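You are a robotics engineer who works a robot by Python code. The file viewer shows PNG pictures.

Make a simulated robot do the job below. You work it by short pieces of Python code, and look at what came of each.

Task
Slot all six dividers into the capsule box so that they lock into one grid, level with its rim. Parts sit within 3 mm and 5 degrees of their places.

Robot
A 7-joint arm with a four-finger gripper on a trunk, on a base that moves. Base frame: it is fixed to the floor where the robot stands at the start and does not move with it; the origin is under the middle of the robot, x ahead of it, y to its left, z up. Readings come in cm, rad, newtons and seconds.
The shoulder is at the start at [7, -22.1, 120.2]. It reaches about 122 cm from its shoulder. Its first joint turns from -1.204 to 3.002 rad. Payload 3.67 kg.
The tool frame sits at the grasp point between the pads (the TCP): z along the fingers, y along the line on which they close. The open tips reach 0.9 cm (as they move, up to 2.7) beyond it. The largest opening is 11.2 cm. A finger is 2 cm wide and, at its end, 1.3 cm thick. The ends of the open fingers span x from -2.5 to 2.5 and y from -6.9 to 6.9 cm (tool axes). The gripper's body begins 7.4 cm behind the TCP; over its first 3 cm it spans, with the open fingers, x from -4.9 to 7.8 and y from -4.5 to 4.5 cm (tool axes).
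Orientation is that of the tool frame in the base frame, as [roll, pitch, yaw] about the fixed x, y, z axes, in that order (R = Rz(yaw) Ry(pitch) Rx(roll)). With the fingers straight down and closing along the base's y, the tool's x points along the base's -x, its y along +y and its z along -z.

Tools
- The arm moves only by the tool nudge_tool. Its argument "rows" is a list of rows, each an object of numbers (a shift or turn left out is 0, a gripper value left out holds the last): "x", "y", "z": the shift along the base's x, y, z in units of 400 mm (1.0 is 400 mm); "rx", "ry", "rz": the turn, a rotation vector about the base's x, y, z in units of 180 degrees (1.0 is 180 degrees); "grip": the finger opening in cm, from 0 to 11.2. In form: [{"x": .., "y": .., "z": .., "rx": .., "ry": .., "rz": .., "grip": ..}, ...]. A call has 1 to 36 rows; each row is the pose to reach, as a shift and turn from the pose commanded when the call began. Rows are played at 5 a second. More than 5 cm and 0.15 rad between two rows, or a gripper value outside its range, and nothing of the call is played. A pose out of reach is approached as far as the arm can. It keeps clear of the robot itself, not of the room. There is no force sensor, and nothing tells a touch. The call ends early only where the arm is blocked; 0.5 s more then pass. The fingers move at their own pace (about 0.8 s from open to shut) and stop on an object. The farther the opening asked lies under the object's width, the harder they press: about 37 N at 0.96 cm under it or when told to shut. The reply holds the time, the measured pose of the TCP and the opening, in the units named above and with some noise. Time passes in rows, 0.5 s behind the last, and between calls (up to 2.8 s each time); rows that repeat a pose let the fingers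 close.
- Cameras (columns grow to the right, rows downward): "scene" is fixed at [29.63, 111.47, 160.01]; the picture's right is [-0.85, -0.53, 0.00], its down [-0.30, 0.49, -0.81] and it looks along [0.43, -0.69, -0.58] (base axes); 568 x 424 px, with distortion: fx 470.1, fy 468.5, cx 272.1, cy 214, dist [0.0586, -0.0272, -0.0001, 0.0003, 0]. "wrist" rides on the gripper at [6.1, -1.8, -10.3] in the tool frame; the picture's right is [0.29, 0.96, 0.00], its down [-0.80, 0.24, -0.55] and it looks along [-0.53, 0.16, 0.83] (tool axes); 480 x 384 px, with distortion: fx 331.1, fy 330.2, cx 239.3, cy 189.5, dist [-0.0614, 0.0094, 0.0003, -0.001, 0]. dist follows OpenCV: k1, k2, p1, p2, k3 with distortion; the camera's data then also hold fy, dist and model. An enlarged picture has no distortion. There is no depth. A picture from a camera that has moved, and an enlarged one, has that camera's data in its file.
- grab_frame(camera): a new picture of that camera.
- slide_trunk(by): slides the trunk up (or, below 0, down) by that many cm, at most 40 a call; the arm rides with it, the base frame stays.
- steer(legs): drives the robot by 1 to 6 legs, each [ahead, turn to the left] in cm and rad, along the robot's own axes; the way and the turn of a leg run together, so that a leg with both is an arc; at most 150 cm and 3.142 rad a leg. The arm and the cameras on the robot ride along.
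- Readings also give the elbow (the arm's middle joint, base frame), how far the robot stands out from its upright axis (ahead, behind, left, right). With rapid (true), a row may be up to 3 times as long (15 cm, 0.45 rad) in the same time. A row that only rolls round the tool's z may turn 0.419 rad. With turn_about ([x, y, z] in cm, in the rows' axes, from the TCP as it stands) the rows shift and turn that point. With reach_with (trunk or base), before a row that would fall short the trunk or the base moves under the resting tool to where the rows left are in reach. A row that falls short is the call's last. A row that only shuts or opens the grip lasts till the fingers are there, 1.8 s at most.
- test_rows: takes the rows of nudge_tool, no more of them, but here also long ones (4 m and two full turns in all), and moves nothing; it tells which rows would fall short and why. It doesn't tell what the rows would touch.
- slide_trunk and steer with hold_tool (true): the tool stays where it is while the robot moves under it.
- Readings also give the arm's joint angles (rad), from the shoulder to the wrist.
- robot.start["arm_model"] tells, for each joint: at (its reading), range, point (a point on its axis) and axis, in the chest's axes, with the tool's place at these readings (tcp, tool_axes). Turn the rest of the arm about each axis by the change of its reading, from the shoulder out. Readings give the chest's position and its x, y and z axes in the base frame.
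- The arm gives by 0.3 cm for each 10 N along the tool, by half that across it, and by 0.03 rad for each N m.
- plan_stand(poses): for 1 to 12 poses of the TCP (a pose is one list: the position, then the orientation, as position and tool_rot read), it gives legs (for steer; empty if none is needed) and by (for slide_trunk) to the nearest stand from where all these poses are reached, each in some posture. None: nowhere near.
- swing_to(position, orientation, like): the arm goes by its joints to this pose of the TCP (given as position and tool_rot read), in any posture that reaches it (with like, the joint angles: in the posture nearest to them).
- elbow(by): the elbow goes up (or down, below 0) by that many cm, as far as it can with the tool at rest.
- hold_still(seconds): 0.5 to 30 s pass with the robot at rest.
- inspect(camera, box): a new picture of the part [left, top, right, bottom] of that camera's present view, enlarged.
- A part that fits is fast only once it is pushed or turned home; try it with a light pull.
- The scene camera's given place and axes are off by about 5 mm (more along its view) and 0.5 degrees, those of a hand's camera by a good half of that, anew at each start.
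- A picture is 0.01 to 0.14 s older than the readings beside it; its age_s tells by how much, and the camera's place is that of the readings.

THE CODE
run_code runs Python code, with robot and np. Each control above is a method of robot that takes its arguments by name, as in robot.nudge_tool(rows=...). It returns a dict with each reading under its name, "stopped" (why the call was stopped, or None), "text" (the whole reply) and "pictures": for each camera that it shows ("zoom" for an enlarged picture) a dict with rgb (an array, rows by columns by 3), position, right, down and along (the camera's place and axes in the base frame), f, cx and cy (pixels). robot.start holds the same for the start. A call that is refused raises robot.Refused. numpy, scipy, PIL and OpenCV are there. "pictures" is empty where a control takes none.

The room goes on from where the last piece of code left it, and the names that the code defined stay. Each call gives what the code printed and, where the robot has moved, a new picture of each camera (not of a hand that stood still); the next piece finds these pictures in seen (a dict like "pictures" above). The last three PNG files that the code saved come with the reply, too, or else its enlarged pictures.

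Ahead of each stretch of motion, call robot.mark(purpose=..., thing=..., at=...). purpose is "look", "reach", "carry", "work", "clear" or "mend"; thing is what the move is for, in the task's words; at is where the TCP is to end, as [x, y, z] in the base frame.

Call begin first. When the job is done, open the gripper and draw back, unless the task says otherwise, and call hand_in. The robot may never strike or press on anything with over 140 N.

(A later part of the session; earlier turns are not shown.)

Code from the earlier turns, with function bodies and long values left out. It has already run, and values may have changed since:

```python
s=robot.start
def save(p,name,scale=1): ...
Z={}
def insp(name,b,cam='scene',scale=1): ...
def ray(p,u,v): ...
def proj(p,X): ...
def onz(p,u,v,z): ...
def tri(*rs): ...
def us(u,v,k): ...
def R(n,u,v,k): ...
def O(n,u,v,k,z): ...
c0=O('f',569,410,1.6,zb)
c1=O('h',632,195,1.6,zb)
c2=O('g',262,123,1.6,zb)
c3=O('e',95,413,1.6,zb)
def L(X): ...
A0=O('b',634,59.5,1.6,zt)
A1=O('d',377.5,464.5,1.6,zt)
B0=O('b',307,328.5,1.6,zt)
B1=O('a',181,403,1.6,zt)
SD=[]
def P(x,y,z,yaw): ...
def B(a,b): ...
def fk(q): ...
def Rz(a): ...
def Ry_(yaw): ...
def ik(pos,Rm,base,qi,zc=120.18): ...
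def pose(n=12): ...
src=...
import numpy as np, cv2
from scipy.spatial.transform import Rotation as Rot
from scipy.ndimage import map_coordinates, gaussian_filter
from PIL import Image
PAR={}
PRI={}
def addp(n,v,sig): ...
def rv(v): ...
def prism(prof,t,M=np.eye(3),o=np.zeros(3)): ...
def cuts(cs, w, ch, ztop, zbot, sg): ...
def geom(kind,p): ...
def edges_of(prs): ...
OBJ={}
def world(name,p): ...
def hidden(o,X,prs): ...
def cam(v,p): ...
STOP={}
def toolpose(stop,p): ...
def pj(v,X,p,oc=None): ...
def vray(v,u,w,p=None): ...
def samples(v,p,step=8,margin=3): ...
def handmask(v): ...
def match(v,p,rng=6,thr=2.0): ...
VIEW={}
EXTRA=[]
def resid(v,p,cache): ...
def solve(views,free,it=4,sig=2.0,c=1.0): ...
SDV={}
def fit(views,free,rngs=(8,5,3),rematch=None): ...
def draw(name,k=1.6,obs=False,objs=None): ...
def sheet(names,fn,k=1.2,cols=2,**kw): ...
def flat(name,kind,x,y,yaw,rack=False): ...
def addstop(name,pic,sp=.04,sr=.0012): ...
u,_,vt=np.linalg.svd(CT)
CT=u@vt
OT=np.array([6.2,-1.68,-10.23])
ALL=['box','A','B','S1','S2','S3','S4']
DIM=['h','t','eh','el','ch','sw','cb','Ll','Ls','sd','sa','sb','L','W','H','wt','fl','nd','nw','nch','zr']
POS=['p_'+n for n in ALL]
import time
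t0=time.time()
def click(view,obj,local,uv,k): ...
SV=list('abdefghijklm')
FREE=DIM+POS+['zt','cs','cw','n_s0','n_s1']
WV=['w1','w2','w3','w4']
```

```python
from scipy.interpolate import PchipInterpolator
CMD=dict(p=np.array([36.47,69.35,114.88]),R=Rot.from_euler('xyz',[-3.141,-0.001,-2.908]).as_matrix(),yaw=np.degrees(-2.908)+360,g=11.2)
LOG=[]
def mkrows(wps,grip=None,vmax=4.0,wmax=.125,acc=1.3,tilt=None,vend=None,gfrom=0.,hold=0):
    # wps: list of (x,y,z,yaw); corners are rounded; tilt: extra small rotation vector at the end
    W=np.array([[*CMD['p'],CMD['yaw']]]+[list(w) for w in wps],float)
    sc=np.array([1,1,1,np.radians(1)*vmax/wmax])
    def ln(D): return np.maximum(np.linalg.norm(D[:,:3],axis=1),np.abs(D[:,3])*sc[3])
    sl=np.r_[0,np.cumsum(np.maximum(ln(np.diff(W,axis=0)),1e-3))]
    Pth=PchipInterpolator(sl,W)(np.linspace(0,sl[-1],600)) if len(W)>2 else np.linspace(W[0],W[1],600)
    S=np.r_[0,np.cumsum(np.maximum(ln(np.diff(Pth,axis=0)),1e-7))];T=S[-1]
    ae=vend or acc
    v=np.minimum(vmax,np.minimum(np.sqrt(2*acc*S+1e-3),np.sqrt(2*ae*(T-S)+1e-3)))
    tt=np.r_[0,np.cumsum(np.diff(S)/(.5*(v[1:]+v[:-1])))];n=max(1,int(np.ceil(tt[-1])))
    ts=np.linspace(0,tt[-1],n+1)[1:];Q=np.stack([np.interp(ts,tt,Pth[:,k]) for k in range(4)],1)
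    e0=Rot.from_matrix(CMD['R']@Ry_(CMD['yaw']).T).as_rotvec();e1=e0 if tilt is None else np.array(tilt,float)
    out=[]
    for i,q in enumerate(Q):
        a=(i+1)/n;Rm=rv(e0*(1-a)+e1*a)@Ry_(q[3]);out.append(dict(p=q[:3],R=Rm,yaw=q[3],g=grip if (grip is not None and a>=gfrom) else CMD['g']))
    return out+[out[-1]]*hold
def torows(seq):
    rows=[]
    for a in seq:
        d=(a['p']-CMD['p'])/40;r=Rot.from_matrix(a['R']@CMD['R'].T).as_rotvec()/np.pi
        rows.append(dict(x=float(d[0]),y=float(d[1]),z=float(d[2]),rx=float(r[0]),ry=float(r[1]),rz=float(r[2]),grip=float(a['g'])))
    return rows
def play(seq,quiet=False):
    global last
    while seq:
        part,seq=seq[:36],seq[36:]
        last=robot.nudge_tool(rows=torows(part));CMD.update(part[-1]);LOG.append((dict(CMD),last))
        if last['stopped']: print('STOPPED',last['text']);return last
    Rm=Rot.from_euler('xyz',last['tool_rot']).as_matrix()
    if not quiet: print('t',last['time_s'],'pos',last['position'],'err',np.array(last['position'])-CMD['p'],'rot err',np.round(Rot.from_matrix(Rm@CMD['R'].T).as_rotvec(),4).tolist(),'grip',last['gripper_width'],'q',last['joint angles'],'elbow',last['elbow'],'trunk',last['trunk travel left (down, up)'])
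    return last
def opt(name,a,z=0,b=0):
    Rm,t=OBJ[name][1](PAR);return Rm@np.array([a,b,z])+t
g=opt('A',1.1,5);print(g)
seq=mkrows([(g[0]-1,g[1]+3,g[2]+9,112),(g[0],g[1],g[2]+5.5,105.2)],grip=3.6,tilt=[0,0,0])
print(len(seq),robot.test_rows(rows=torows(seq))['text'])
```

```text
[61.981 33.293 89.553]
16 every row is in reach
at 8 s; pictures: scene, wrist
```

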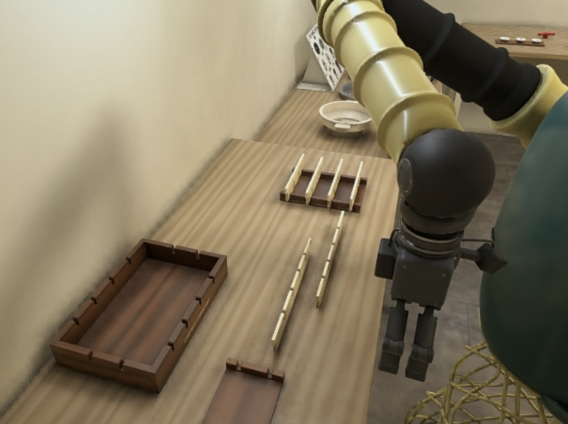

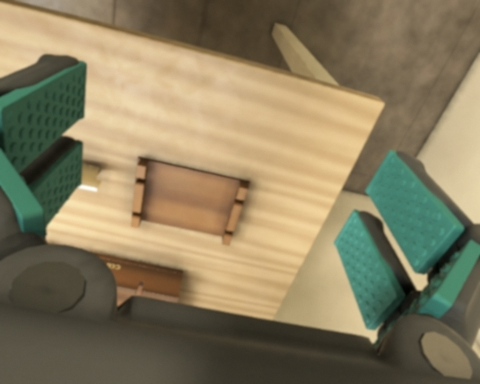

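```python
robot.mark(purpose='reach',thing='first long divider',at=[float(g[0]),float(g[1]),90.0])
r=play(seq)
```

```text
t 11.6 pos [61.86, 33.26, 95.08] err [-0.121 -0.033  0.027] rot err [-0.0031, -0.0002, -0.0031] grip 3.6 q [2.032, 0.747, 0.991, 2.395, 1.623, 1.161, -0.059] elbow [67.11, -10.77, 136.19] trunk [-65.0, 19.0]
at 12 s; pictures: scene, wrist
```

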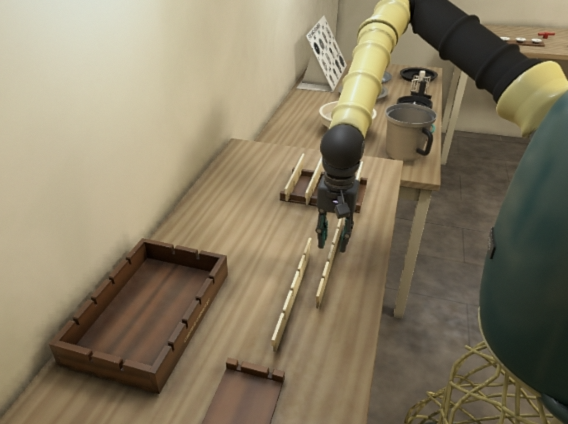

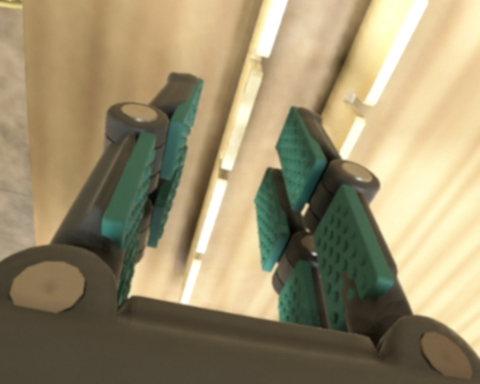

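```python
def shot(name,cam,box,objs,stop=None):
    if box is None: pic=robot.grab_frame(camera=cam)['pictures'][cam]
    else: pic=robot.inspect(camera=cam,box=[int(b) for b in box])['pictures']['zoom']
    Z[name]=pic;VIEW[name]=dict(pic=pic,cam=cam,objs=list(objs))
    if cam=='wrist': VIEW[name]['stop']=stop
    return name
def newstop(name):
    pic=robot.grab_frame(camera='wrist')['pictures']['wrist'];addstop(name,pic);READ[name]=last
    Rm=Rot.from_euler('xyz',last['tool_rot']).as_matrix()
    print(name,'cam-derived tcp - reading',Rm.T@(STOP[name][0]-last['position']),np.round(Rot.from_matrix(Rm.T@STOP[name][1]).as_rotvec(),4).tolist())
READ={}
newstop('s2')
shot('s2a','wrist',[200,0,440,192],['A','B'],'s2');shot('s2b','wrist',[100,130,340,322],['A','B'],'s2')
shot('s2c','scene',[290,200,385,271],['A','B'])
sheet(['s2a','s2b'],'s1.png',k=1.5);sheet(['s2c'],'s2.png',k=1.8,cols=1)
```

```text
s2 cam-derived tcp - reading [ 0.061 -0.066 -0.046] [0.0023, 0.0013, -0.0028]
at 12 s; pictures: s1.png, s2.png
```

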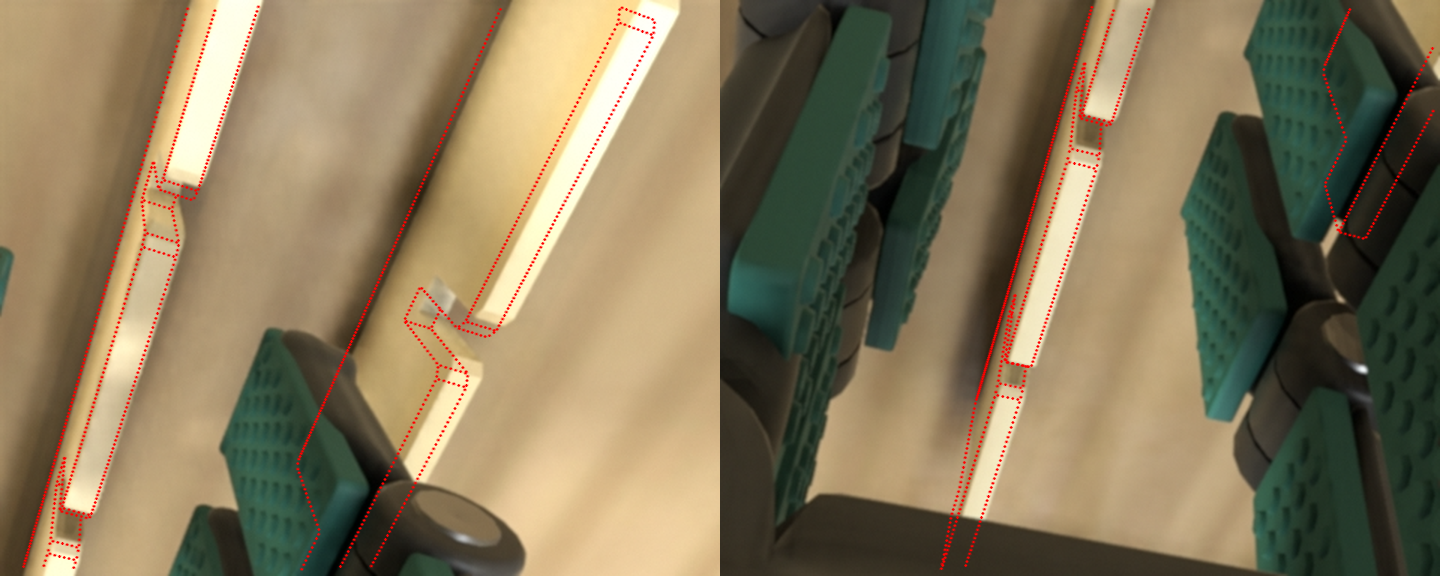

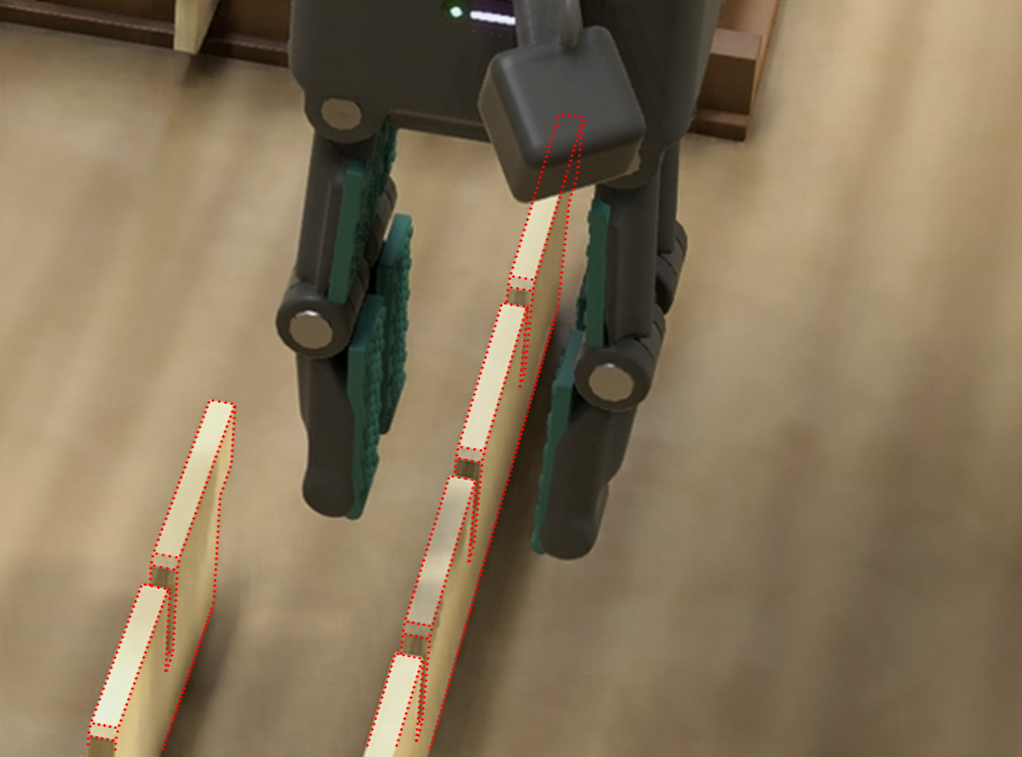

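```python
shot('s2d','wrist',[100,60,220,156],[],'s2');shot('s2e','wrist',[265,100,385,196],[],'s2')
shot('s2f','wrist',[0,240,120,336],[],'s2');shot('s2g','wrist',[370,296,480,384],[],'s2')
shot('s2h','wrist',[130,160,290,288],[],'s2')
def raw(names,fn,k=1.4,cols=2):
    ims=[np.array(Image.fromarray(Z[n]['rgb']).resize((int(Z[n]['rgb'].shape[1]*k),int(Z[n]['rgb'].shape[0]*k)),Image.LANCZOS)) for n in names]
    h=max(i.shape[0] for i in ims);w=max(i.shape[1] for i in ims);rows=-(-len(ims)//cols);S=np.zeros((h*rows,w*cols,3),np.uint8)
    for q,i in enumerate(ims): S[q//cols*h:q//cols*h+i.shape[0],q%cols*w:q%cols*w+i.shape[1]]=i
    Image.fromarray(S).save(fn)
raw(['s2d','s2e','s2f','s2g'],'s1.png',1.25)
print([Z[n]['rgb'].shape for n in ['s2d','s2e','s2f','s2g']])
```

```text
[(384, 480, 3), (384, 480, 3), (384, 480, 3), (384, 480, 3)]
at 12 s; pictures: s1.png
```

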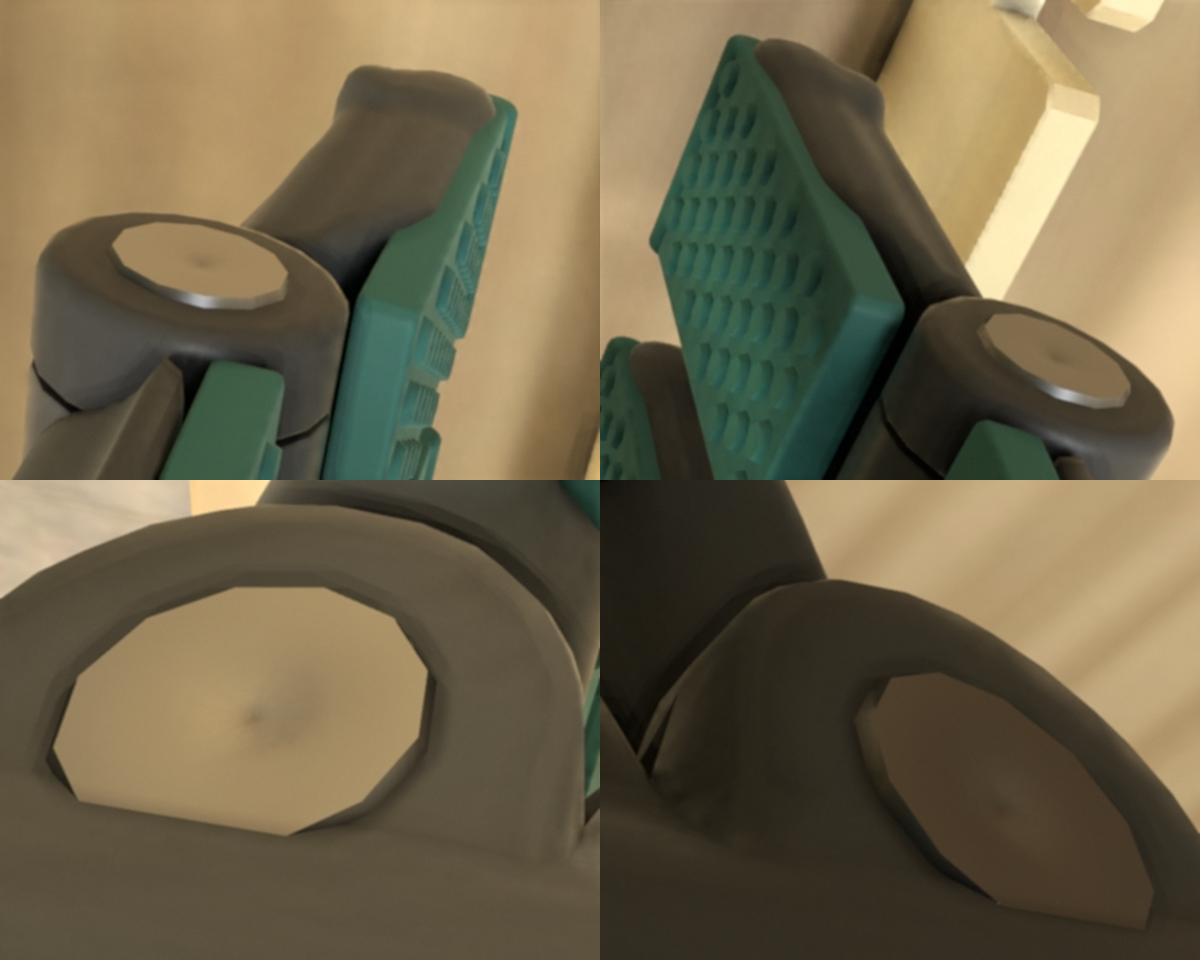

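```python
def tclick(view,stop,par,sy,uv,k,sig=1.0):
    u=np.array(us(*uv,k))
    def e(p):
        Rm,t=toolpose(stop,p);return (pj(VIEW[view],Rm@(p[par]*[1,sy,1])+t,p)[0]-u)/sig
    return e
addp('hu',[2.6,2.8,-7.5],1);addp('hl',[2.6,2.9,-2],1);addp('tip',[2.45,1.8,2.6],[.1,.1,.5])
TX=[tclick('s2d','s2','hl',-1,(205,260),1.25,2),tclick('s2e','s2','hl',1,(457,356),1.25,2),tclick('s2f','s2','hu',-1,(254,237),1.25,3),tclick('s2g','s2','hu',1,(403,328),1.25,3),
 tclick('s2c','s2','hu',1,(341,114),1.8,.7),tclick('s2c','s2','hl',1,(311,328),1.8,.7),tclick('s2c','s2','hl',-1,(611,382),1.8,.7),
 tclick('s2e','s2','tip',1,(135,35),1.25,6),tclick('s2d','s2','tip',-1,(517,104),1.25,6),tclick('s2c','s2','tip',1,(360,518),1.8,2),tclick('s2c','s2','tip',-1,(532,550),1.8,2)]
PRI['n_s0']=(np.zeros(6),np.array([.2,.2,.06,.0015,.0015,.003]))
for n in('n_s1','n_s2'): PRI[n]=(np.zeros(6),np.array([.05,.05,.05,.0018,.0018,.0018]))
EXTRA[:]=TX+[click('s2a','B',lambda p:[p['sa'][3]+.55,-p['t'][0]/2,p['h'][0]],(455*1+27,378),1.5)]
EXTRA[:]=TX+[click('s2e','B',lambda p:[p['sa'][3]+.55,p['t'][0]/2,p['h'][0]],(499,122),1.25),click('s2e','B',lambda p:[p['sa'][3]+.55,-p['t'][0]/2,p['h'][0]],(446,113),1.25),
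   click('w3','B',lambda p:[-p['Ll'][0]/2,p['t'][0]/2,p['h'][0]],(234,317),1.8)]
FREE=DIM+POS+['zt','cs','cw','n_s0','n_s1','n_s2','hu','hl','tip']
VIEW['s2e']['objs']=['A','B']
solve(SV+['w1','w2','w4'],FREE)
print([np.round(e(PAR),1).tolist() for e in EXTRA])
EXTRA[:]=TX
WV=['w1','w2','w3','w4','s2a','s2b','s2e','s2h'];VIEW['s2h']['objs']=['A']
print(fit(SV+WV,FREE,(6,4,3),rematch=WV))
print([np.round(e(PAR),1).tolist() for e in EXTRA])
def show(names):
    for n in names: print(n,np.round(PAR[n],4).tolist(),np.round(SDV.get(n,0),4).tolist())
show(FREE)
sheet(['s2a','s2b','w3','w4'],'s1.png',k=1.4)
```

```text
[[-0.5, 0.7], [0.7, 0.1], [-0.0, -0.3], [0.1, -0.4], [0.5, -1.9], [0.6, 1.2], [-1.0, 0.2], [-0.2, -0.1], [-0.1, 0.1], [-0.2, -0.1], [-0.2, -0.1], [-0.5, 4.9], [0.5, -4.8], [0.2, 1.0]]
0.16942278902000552
[[-0.5, 0.4], [0.4, 0.1], [0.1, -0.1], [0.1, -0.6], [0.2, -2.0], [0.6, 1.2], [-0.8, -0.1], [-0.5, -0.1], [-0.3, 0.1], [-0.2, -0.0], [-0.2, -0.1]]
h [4.9087] [0.0168]
t [0.5857] [0.0034]
eh [1.7438] [0.0284]
el [1.1843] [0.0326]
ch [0.1987] [0.0077]
sw [0.6972] [0.0108]
cb [0.1093] [0.0363]
Ll [32.1559] [0.09]
Ls [21.2622] [0.0987]
sd [2.5601] [0.0348]
sa [-8.6263, -2.0141, 4.2013, 9.9231] [0.0255, 0.0148, 0.0176, 0.0257]
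sb [-3.9957, 2.2278] [0.0148, 0.014]
L [32.4872] [0.079]
W [21.4486] [0.0554]
H [5.9686] [0.0199]
wt [1.1845] [0.0065]
fl [1.0067] [0.0164]
nd [1.9006] [0.0223]
nw [0.7098] [0.0132]
nch [0.194] [0.0092]
zr [0.8305] [0.1969]
p_box [87.4314, 66.7268, 1.8208] [0.1227, 0.1201, 0.002]
p_A [62.4139, 32.4196, 1.8393] [0.0563, 0.08, 0.002]
p_B [64.3086, 46.8958, 4.984] [0.0637, 0.0775, 0.002]
p_S1 [87.0141, 6.3925, 1.8394] [0.1878, 0.3196, 0.0022]
p_S2 [81.1831, 5.1694, 4.9808] [0.1704, 0.3186, 0.0021]
p_S3 [75.4025, 3.1829, 1.8388] [0.1552, 0.3219, 0.0021]
p_S4 [69.5973, 1.587, 4.9809] [0.1411, 0.3243, 0.0021]
zt [84.9474] [0.2456]
cs [0.0408, -0.0056, -0.5928, -0.0001, -0.0027, -0.0006] [0.1697, 0.2042, 0.2649, 0.0007, 0.0017, 0.0013]
cw [0.1669, -0.0173, -0.0312, 0.0004, -0.001, 0.0001] [0.0222, 0.1379, 0.2038, 0.0014, 0.0017, 0.0015]
n_s0 [-0.0036, 0.0541, 0.084, 0.0002, -0.0017, 0.0022] [0.1064, 0.1044, 0.0515, 0.0013, 0.0013, 0.0017]
n_s1 [0.0065, -0.0208, -0.0366, -0.0016, 0.0036, -0.0012] [0.0473, 0.0484, 0.0468, 0.0016, 0.0014, 0.0015]
n_s2 [-0.0055, 0.0146, -0.0226, -0.0012, -0.0011, -0.0001] [0.0475, 0.0482, 0.0444, 0.0014, 0.0012, 0.0014]
hu [2.6104, 2.8113, -7.6703] [0.0775, 0.0212, 0.2359]
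hl [2.6716, 3.0998, -2.1404] [0.0745, 0.0149, 0.2377]
tip [2.4944, 1.8401, 2.7649] [0.0733, 0.0329, 0.2444]
at 12 s; pictures: s1.png
```

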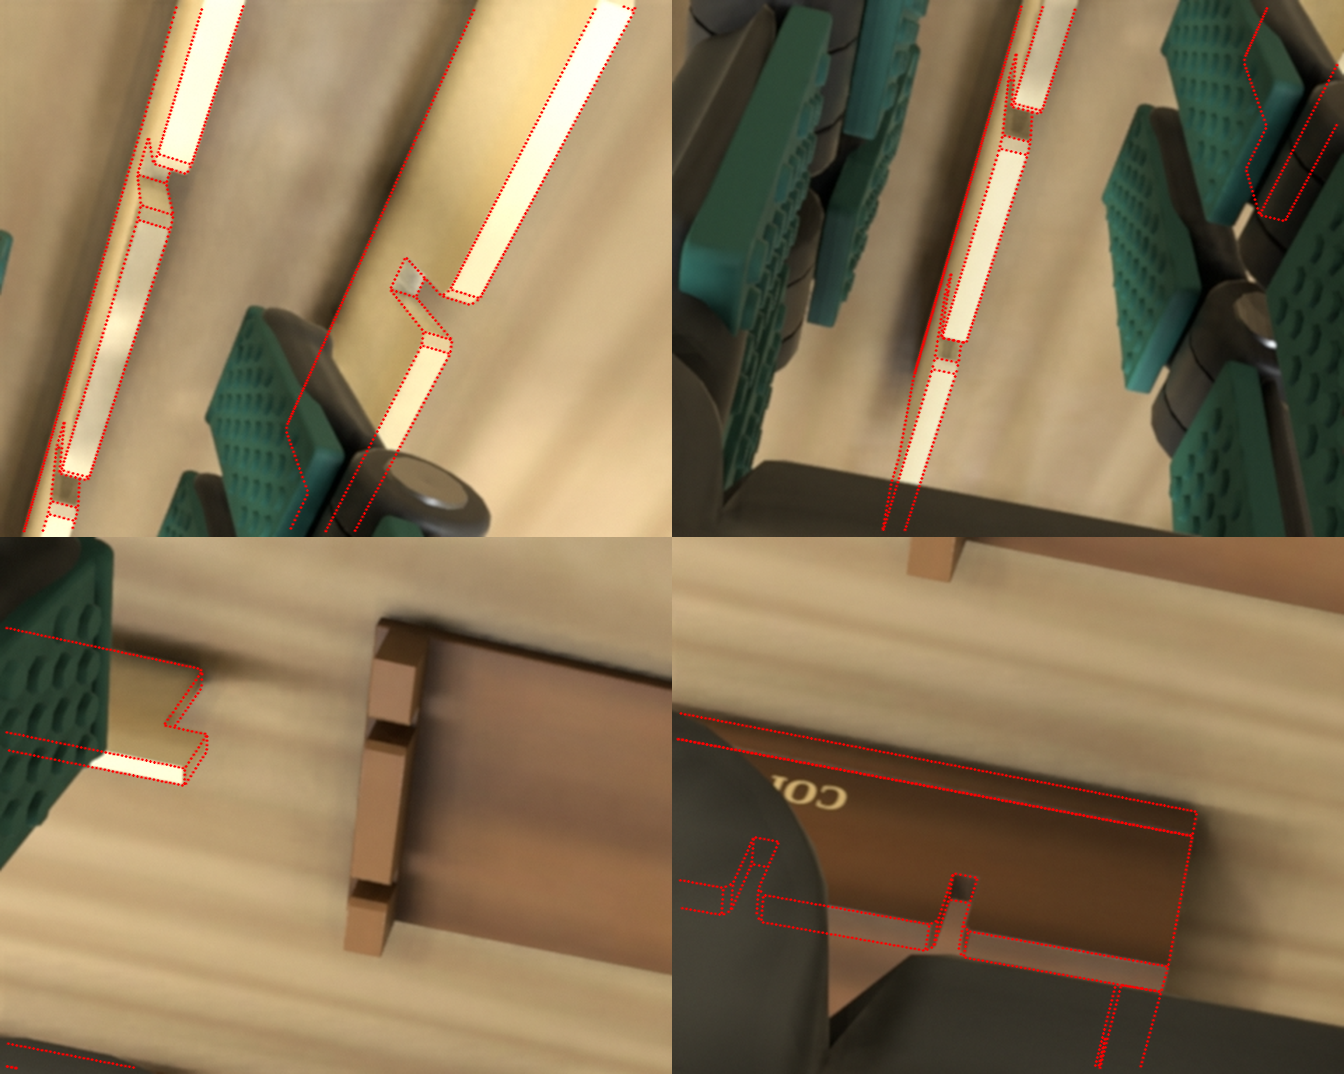

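```python
def offs(stop):
    Rm,t=toolpose(stop,PAR);return t-CMD['p'],Rot.from_matrix(Rm@CMD['R'].T).as_rotvec()
dp,dr=offs('s2');print('actual - cmd',dp,np.round(dr,4).tolist())
def goal(pos,Rm,dp,dr):
    # command that gives the wanted actual pose
    Rc=rv(dr).T@Rm;yaw=np.degrees(np.arctan2(Rc[1,0],Rc[0,0]));yaw+=360*np.round((CMD['yaw']-yaw)/360)
    return np.array(pos)-dp,yaw,Rot.from_matrix(Rc@Ry_(yaw).T).as_rotvec()
g=opt('A',1.1,PAR['h'][0]-0.3);yawA=np.degrees(PAR['p_A'][2])
p_,y_,tl=goal(g,Ry_(yawA),dp,dr);print(g,p_,y_,tl)
robot.mark(purpose='reach',thing='first long divider',at=[float(x) for x in g])
seq=mkrows([(*p_[:2],p_[2]+3,y_),(*p_,y_)],tilt=tl,acc=1.0,vend=.7)
seq+=[dict(seq[-1],g=0.0)]
print(len(seq));r=play(seq)
```

```text
actual - cmd [-0.206  0.024  0.05 ] [-0.0036, 0.0013, -0.0003]
[62.122 33.48  89.556] [62.328 33.456 89.506] 105.40107086479998 [ 0.004 -0.001 -0.   ]
7
t 13.6 pos [62.39, 33.52, 89.51] err [0.062 0.064 0.004] rot err [0.0045, 0.0019, 0.0024] grip 0.57 q [1.937, 0.723, 0.942, 2.37, 1.492, 1.107, -0.03] elbow [69.13, -8.98, 133.15] trunk [-65.0, 19.0]
at 14 s; pictures: scene, wrist
```

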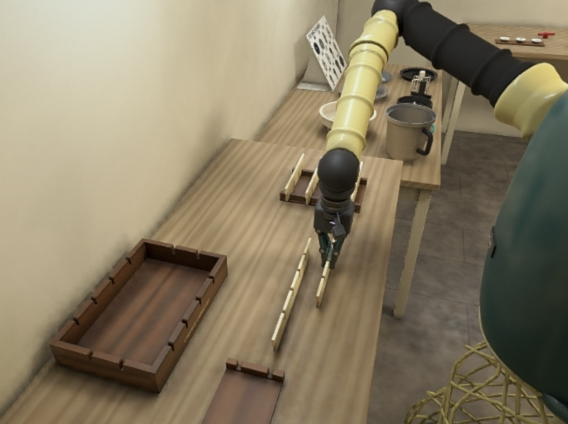

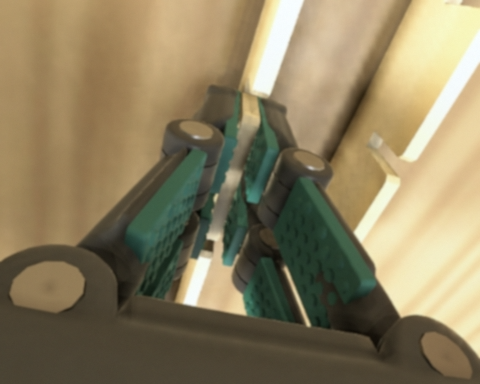

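```python
def inhand(name,kind,stop,par,sgn=1,init=None):
    R0=np.diag([sgn,-sgn,-1.])
    if par not in PAR: addp(par,init,[.5,.04,.5,.01,.03,.004])
    def fn(p):
        Rt,T=toolpose(stop,p);Rm=Rt@rv(p[par][3:])@R0;return Rm,T+Rt@p[par][:3]
    OBJ[name]=(kind,fn)
def around(X,w,cam='scene'):
    v=VIEW['sc'];u=pj(v,X,PAR)[0];h=w*.745
    l=int(np.clip(round(u[0]-w/2),0,568-w));t=int(np.clip(round(u[1]-h/2),0,424-int(h)-1));return [l,t,l+w,t+int(h)]
VIEW['sc']=dict(pic=s['pictures']['scene'],cam='scene',objs=ALL)
def stop(name):
    newstop(name);PRI['n_'+name]=(np.zeros(6),np.array([.05,.05,.05,.0018,.0018,.0018]));FREE.append('n_'+name)
stop('s3')
inhand('A3','long','s3','hA',1,[-1.1,0,4.6,0,0,0])
shot('s3a','wrist',[200,0,360,128],['A3','B'],'s3');shot('s3b','wrist',[320,0,480,240],['A3','B'],'s3');shot('s3c','wrist',[140,200,290,320],['A3','B'],'s3')
shot('s3d','scene',[280,245,375,316],['A3','B'])
sheet(['s3a','s3b','s3c','s3d'],'s1.png',k=1.3)
```

```text
s3 cam-derived tcp - reading [ 0.173 -0.3    0.037] [0.0025, 0.0009, -0.0015]
at 14 s; pictures: s1.png
```

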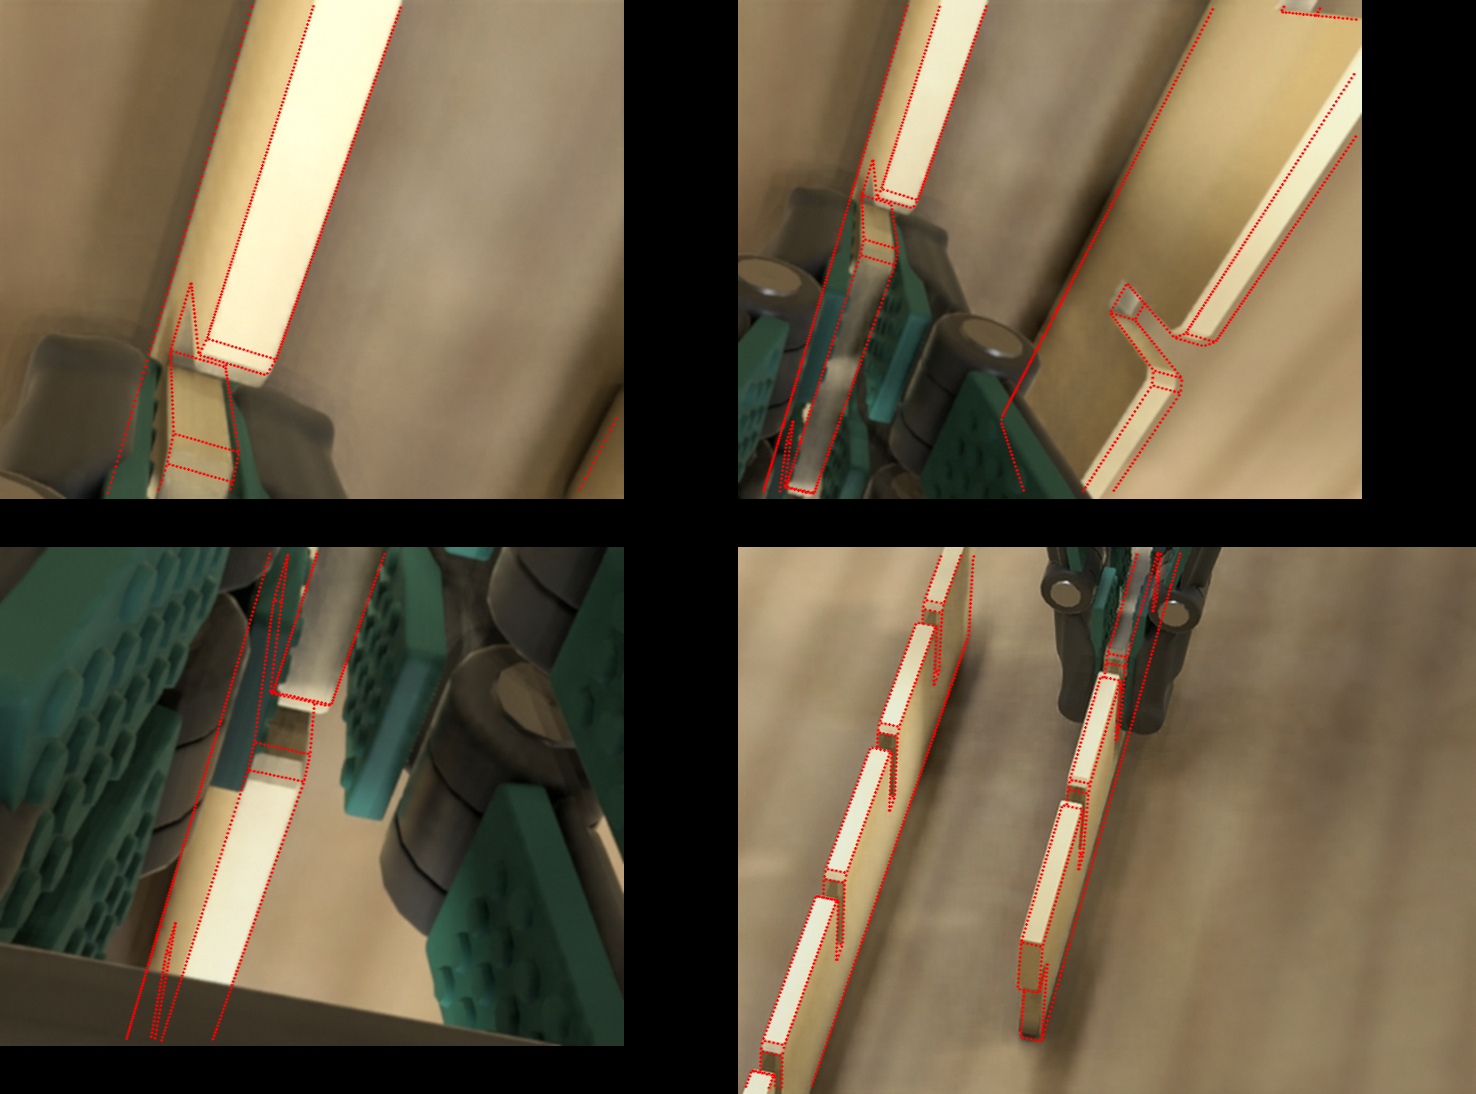

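```python
PAR['hA'][0]-=.1
N3=['s3a','s3b','s3c','s3d'];FREE.append('hA')
print(fit(N3,['hA','n_s3'],(8,5,3)))
VS=SV+WV+N3
print(fit(VS,FREE,(3,),rematch=N3))
show(['hA','n_s1','n_s2','n_s3','cw','cs','zt','p_box','p_A','p_B','L','Ll','tip'])
print(offs('s3'))
Rm,t=OBJ['A3'][1](PAR);print(t,Rot.from_matrix(Rm).as_euler('xyz'))
sheet(N3,'s1.png',k=1.3)
```

```text
0.13627107435699243
0.162032454367535
hA [-1.2404, 0.0215, 4.606, -0.0058, -0.0048, 0.0008] [0.0741, 0.0135, 0.2154, 0.0014, 0.0035, 0.0017]
n_s1 [0.0013, -0.0181, -0.0403, -0.0014, 0.0039, -0.0011] [0.0468, 0.0482, 0.0468, 0.0016, 0.0014, 0.0015]
n_s2 [-0.0442, 0.0165, -0.0643, -0.0014, -0.0004, -0.0011] [0.0356, 0.0356, 0.0342, 0.0014, 0.0011, 0.0012]
n_s3 [0.0466, -0.0052, 0.0496, -0.0003, -0.0013, 0.0011] [0.0355, 0.0356, 0.0368, 0.0016, 0.0014, 0.0014]
cw [0.165, -0.0217, -0.0582, 0.0005, -0.0004, 0.0] [0.0208, 0.1259, 0.1844, 0.0013, 0.0014, 0.0014]
cs [-0.0349, 0.0348, -0.6729, -0.0001, -0.0018, -0.0002] [0.153, 0.1875, 0.2465, 0.0007, 0.0015, 0.0012]
zt [84.8992] [0.2184]
p_box [87.4399, 66.7453, 1.8199] [0.1053, 0.1094, 0.0018]
p_A [62.3728, 32.4334, 1.8384] [0.0431, 0.0719, 0.0018]
p_B [64.2817, 46.9207, 4.983] [0.051, 0.0705, 0.0018]
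L [32.5138] [0.0715]
Ll [32.1912] [0.084]
tip [2.5078, 1.842, 2.7612] [0.071, 0.0329, 0.2239]
(array([-0.227,  0.145,  0.018]), array([0.004, 0.003, 0.005]))
[62.448 32.45  84.907] [-0.006 -0.003  1.844]
at 14 s; pictures: s1.png
```

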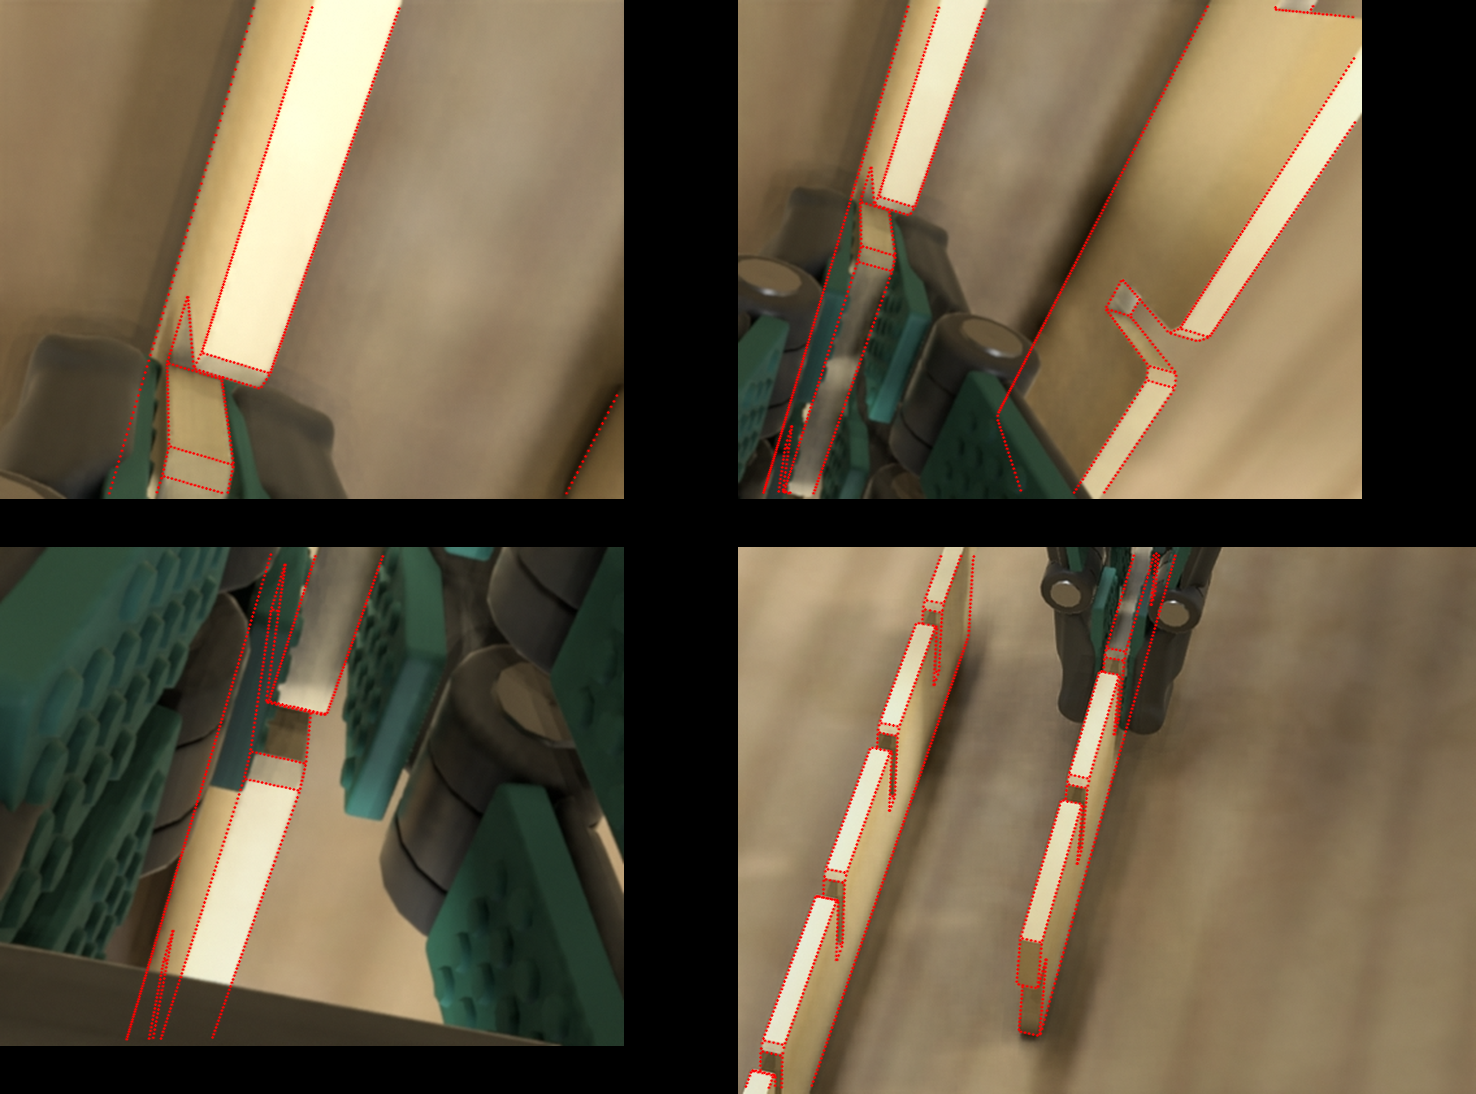

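```python
BOX=['box']
def seat(kind,i,dz=0,p=None):
    p=p or PAR;Rb,tb=OBJ[BOX[0]][1](p)
    if kind=='long': return Rb,tb+Rb@np.array([0,-p['sb'][i],p['fl'][0]+dz])
    return Rb@Rz(-np.pi/2),tb+Rb@np.array([p['sa'][i],0,p['fl'][0]+dz])
def tool_for(Rd,td,par,sgn):
    Rh=rv(PAR[par][3:])@np.diag([sgn,-sgn,-1.]);Rt=Rd@Rh.T;return td-Rt@PAR[par][:3],Rt
dp=np.array([-.21,.08,.03]);dr=np.array([0,.002,.002])
T,Rt=tool_for(*seat('long',1,4.96+.8),'hA',1)
p_,y_,tl=goal(T,Rt,dp,dr);print(p_,y_,tl)
c=CMD['p']
robot.mark(purpose='carry',thing='first long divider',at=[float(T[0]),float(T[1]),float(T[2]-5.76)])
seq=mkrows([(c[0],c[1],c[2]+6.5,CMD['yaw']),(c[0]+4,c[1]+4,c[2]+10,CMD['yaw']),(p_[0]-2.5,p_[1]-3,p_[2]+3,y_),(*p_,y_)],tilt=tl,vend=.6)
print(len(seq),np.array([a['p'] for a in seq]))
r=play(seq)
```

```text
[89.515 68.397 96.249] 104.20223625849584 [0.003 0.005 0.   ]
19 [[62.328 33.456 90.129]
 [62.328 33.456 91.934]
 [62.328 33.456 94.924]
 [63.511 34.592 98.051]
 [65.987 37.085 99.469]
 [68.48  39.972 99.504]
 [70.844 42.969 99.5  ]
 [73.121 46.033 99.49 ]
 [75.343 49.136 99.476]
 [77.533 52.263 99.455]
 [79.714 55.396 99.426]
 [81.905 58.521 99.388]
 [83.994 61.429 99.341]
 [85.811 63.86  99.289]
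 [87.345 65.806 99.155]
 [88.355 67.028 98.06 ]
 [88.983 67.771 97.058]
 [89.37  68.226 96.456]
 [89.515 68.397 96.249]]
t 17.9 pos [89.58, 68.49, 96.23] err [ 0.065  0.093 -0.019] rot err [0.001, -0.001, 0.0003] grip 0.57 q [1.791, 0.073, 1.168, 1.222, 1.927, 1.293, -0.529] elbow [73.29, 24.61, 130.17] trunk [-65.0, 19.0]
at 18 s; pictures: scene, wrist
```

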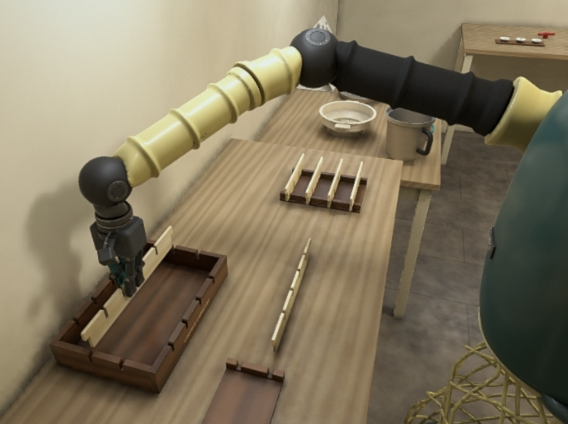

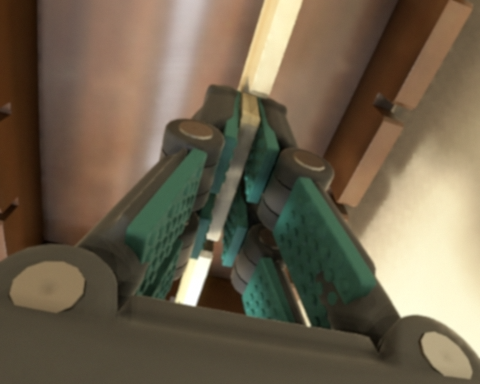

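```python
stop('s4');inhand('A4','long','s4','hA',1)
ob=['A4','box']
shot('s4a','wrist',[200,0,360,128],ob,'s4');shot('s4b','wrist',[300,0,480,220],ob,'s4');shot('s4c','wrist',[140,200,290,320],ob,'s4');shot('s4d','wrist',[0,0,160,250],ob,'s4')
shot('s4e','scene',around(opt('A4',13,1),95),ob);shot('s4f','scene',around(opt('A4',-11,1),95),ob)
N4=['s4a','s4b','s4c','s4d','s4e','s4f']
sheet(N4[:4],'s1.png',k=1.2);sheet(N4[4:],'s2.png',k=1.3)
```

```text
s4 cam-derived tcp - reading [ 0.043 -0.203 -0.237] [0.0028, 0.002, -0.0006]
at 18 s; pictures: s1.png, s2.png
```

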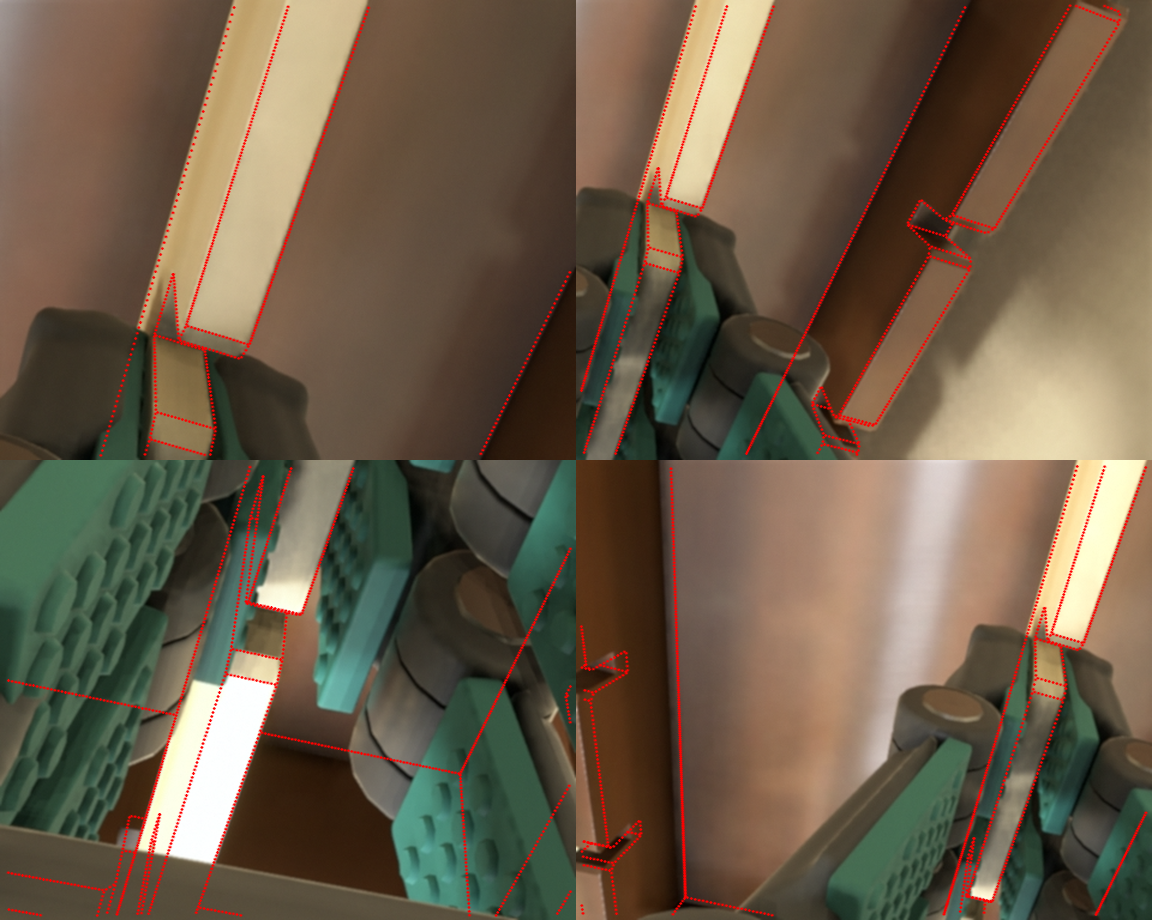

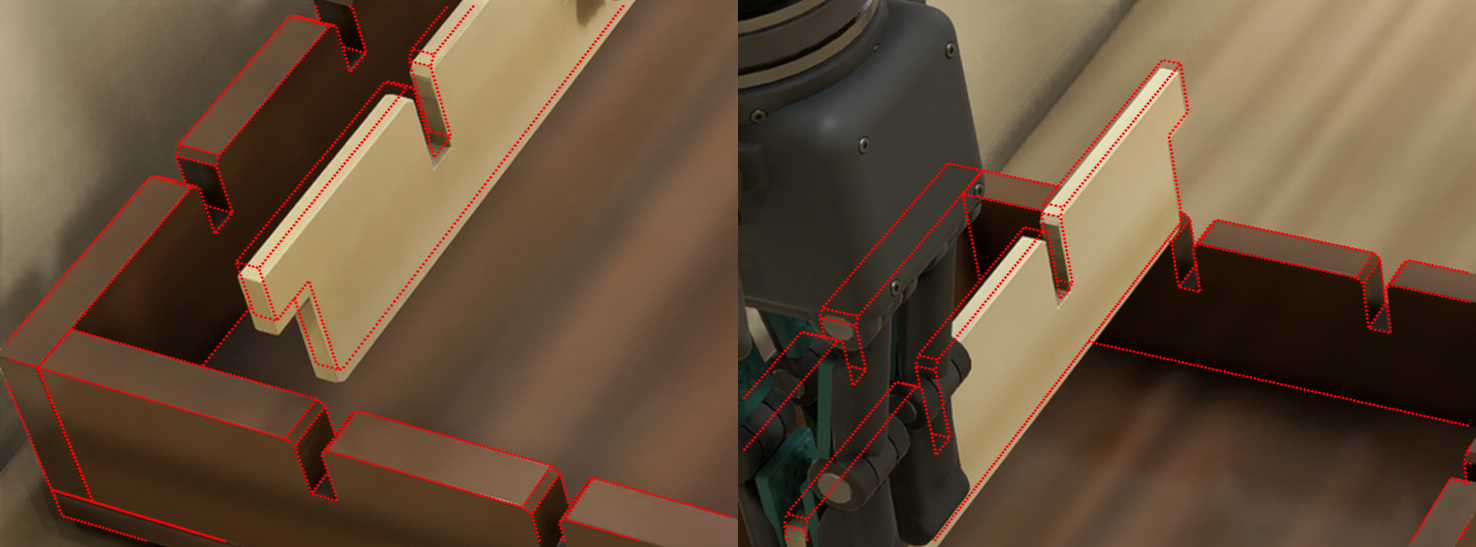

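```python
OT=np.array([6.26,-1.76,-10.27])
READ['s0']=s;READ['s1']=dict(position=[36.47, 69.35, 114.88],tool_rot=[-3.141, -0.001, -2.908])
SPIC={'s0':Z['w1'],'s1':Z['w3'],'s2':Z['s2a'],'s3':Z['s3a'],'s4':Z['s4a']}
def setstop(n,pic):
    old=PAR.get('n_'+n);addstop(n,pic)
    rd=READ[n];Rm=Rot.from_euler('xyz',rd['tool_rot']).as_matrix()
    m=np.r_[np.array(rd['position'])-STOP[n][0],Rot.from_matrix(Rm@STOP[n][1].T).as_rotvec()]/2
    PRI['n_'+n]=(m,np.array([.09,.09,.09,.002,.002,.002]));PAR['n_'+n]=m.copy() if old is None else old
for n in SPIC: setstop(n,SPIC[n])
PRI['n_s0'][1][:2]=.2
def stop(name):
    newstop(name);SPIC[name]=robot.grab_frame(camera='wrist')['pictures']['wrist'];del PAR['n_'+name];setstop(name,SPIC[name]);FREE.append('n_'+name)
solve(SV+WV+N3,[f for f in FREE if f!='n_s4'])
addp('hA4',PAR['hA'],[.03,.02,.03,.004,.006,.002]);inhand('A4','long','s4','hA4',1)
EXTRA.append(lambda p:(p['hA4']-p['hA'])/np.array([.03,.02,.03,.004,.006,.002]));PRI['hA4']=PRI['hA'];FREE.append('hA4')
PAR['n_s4'][2]=-.28
print(fit(N4,['n_s4','hA4'],(8,6,4)))
VS=SV+WV+N3+N4
print(fit(VS,FREE,(4,3),rematch=N4))
show(['hA','hA4','n_s1','n_s2','n_s3','n_s4','cw','cs','zt','p_box','p_B','L','Ll','el','cb','h','H','fl','tip'])
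print(offs('s4'))
def rel(name,kind,i):
    Rd,td=OBJ[name][1](PAR);Rs,ts=seat(kind,i);Lh=PAR['Ll' if kind=='long' else 'Ls'][0]/2
    for a in(-Lh+1.2,0,Lh-1.2): print('  a=%.1f bottom'%a,Rs.T@(Rd@[a,0,0]+td-ts)-[a,0,0],' top',Rs.T@(Rd@[a,0,5]+td-ts)-[a,0,5])
rel('A4','long',1)
sheet(N4[:4],'s1.png',k=1.2);sheet(N4[4:],'s2.png',k=1.3)
```

```text
0.2762619057475074
0.1764450196257819
hA [-1.2826, 0.018, 4.6176, -0.0045, -0.0064, 0.0004] [0.0727, 0.012, 0.197, 0.0013, 0.0027, 0.0014]
hA4 [-1.2894, 0.002, 4.6229, -0.004, -0.007, -0.0016] [0.0715, 0.0119, 0.1968, 0.0013, 0.0018, 0.0014]
n_s1 [0.0695, -0.1436, -0.0783, -0.0012, 0.0034, -0.0018] [0.0726, 0.0787, 0.0751, 0.0017, 0.0015, 0.0016]
n_s2 [-0.0232, 0.0243, 0.0356, -0.0015, -0.0015, -0.0014] [0.052, 0.0564, 0.0479, 0.0014, 0.0011, 0.0011]
n_s3 [0.0682, -0.0112, 0.1624, -0.0002, -0.0023, 0.001] [0.052, 0.0561, 0.051, 0.0017, 0.0015, 0.0014]
n_s4 [0.0879, 0.0219, -0.3149, -0.0018, -0.0014, -0.0003] [0.071, 0.0684, 0.0493, 0.0013, 0.0013, 0.0012]
cw [0.2276, 0.03, 0.0344, -0.0002, -0.0013, -0.0009] [0.0224, 0.1188, 0.1717, 0.0012, 0.0012, 0.0012]
cs [-0.092, -0.0216, -0.5192, 0.0003, -0.0018, -0.0006] [0.1246, 0.1727, 0.214, 0.0006, 0.0013, 0.0009]
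zt [84.9799] [0.2023]
p_box [87.4968, 66.6821, 1.8204] [0.0743, 0.0919, 0.0015]
p_B [64.388, 46.8594, 4.9835] [0.0546, 0.0719, 0.0015]
L [32.4825] [0.0578]
Ll [32.2129] [0.0679]
el [1.1652] [0.0227]
cb [0.1312] [0.0323]
h [4.912] [0.0131]
H [5.9687] [0.0174]
fl [1.012] [0.0156]
tip [2.4887, 1.8402, 2.7522] [0.0728, 0.0329, 0.2089]
(array([ 0.039,  0.068, -0.137]), array([0.   , 0.001, 0.001]))
  a=-14.9 bottom [-0.048 -0.193  5.523]  top [-0.037 -0.195  5.523]
  a=0.0 bottom [-0.048 -0.186  5.491]  top [-0.037 -0.188  5.491]
  a=14.9 bottom [-0.048 -0.18   5.46 ]  top [-0.037 -0.182  5.46 ]
at 18 s; pictures: s1.png, s2.png
```

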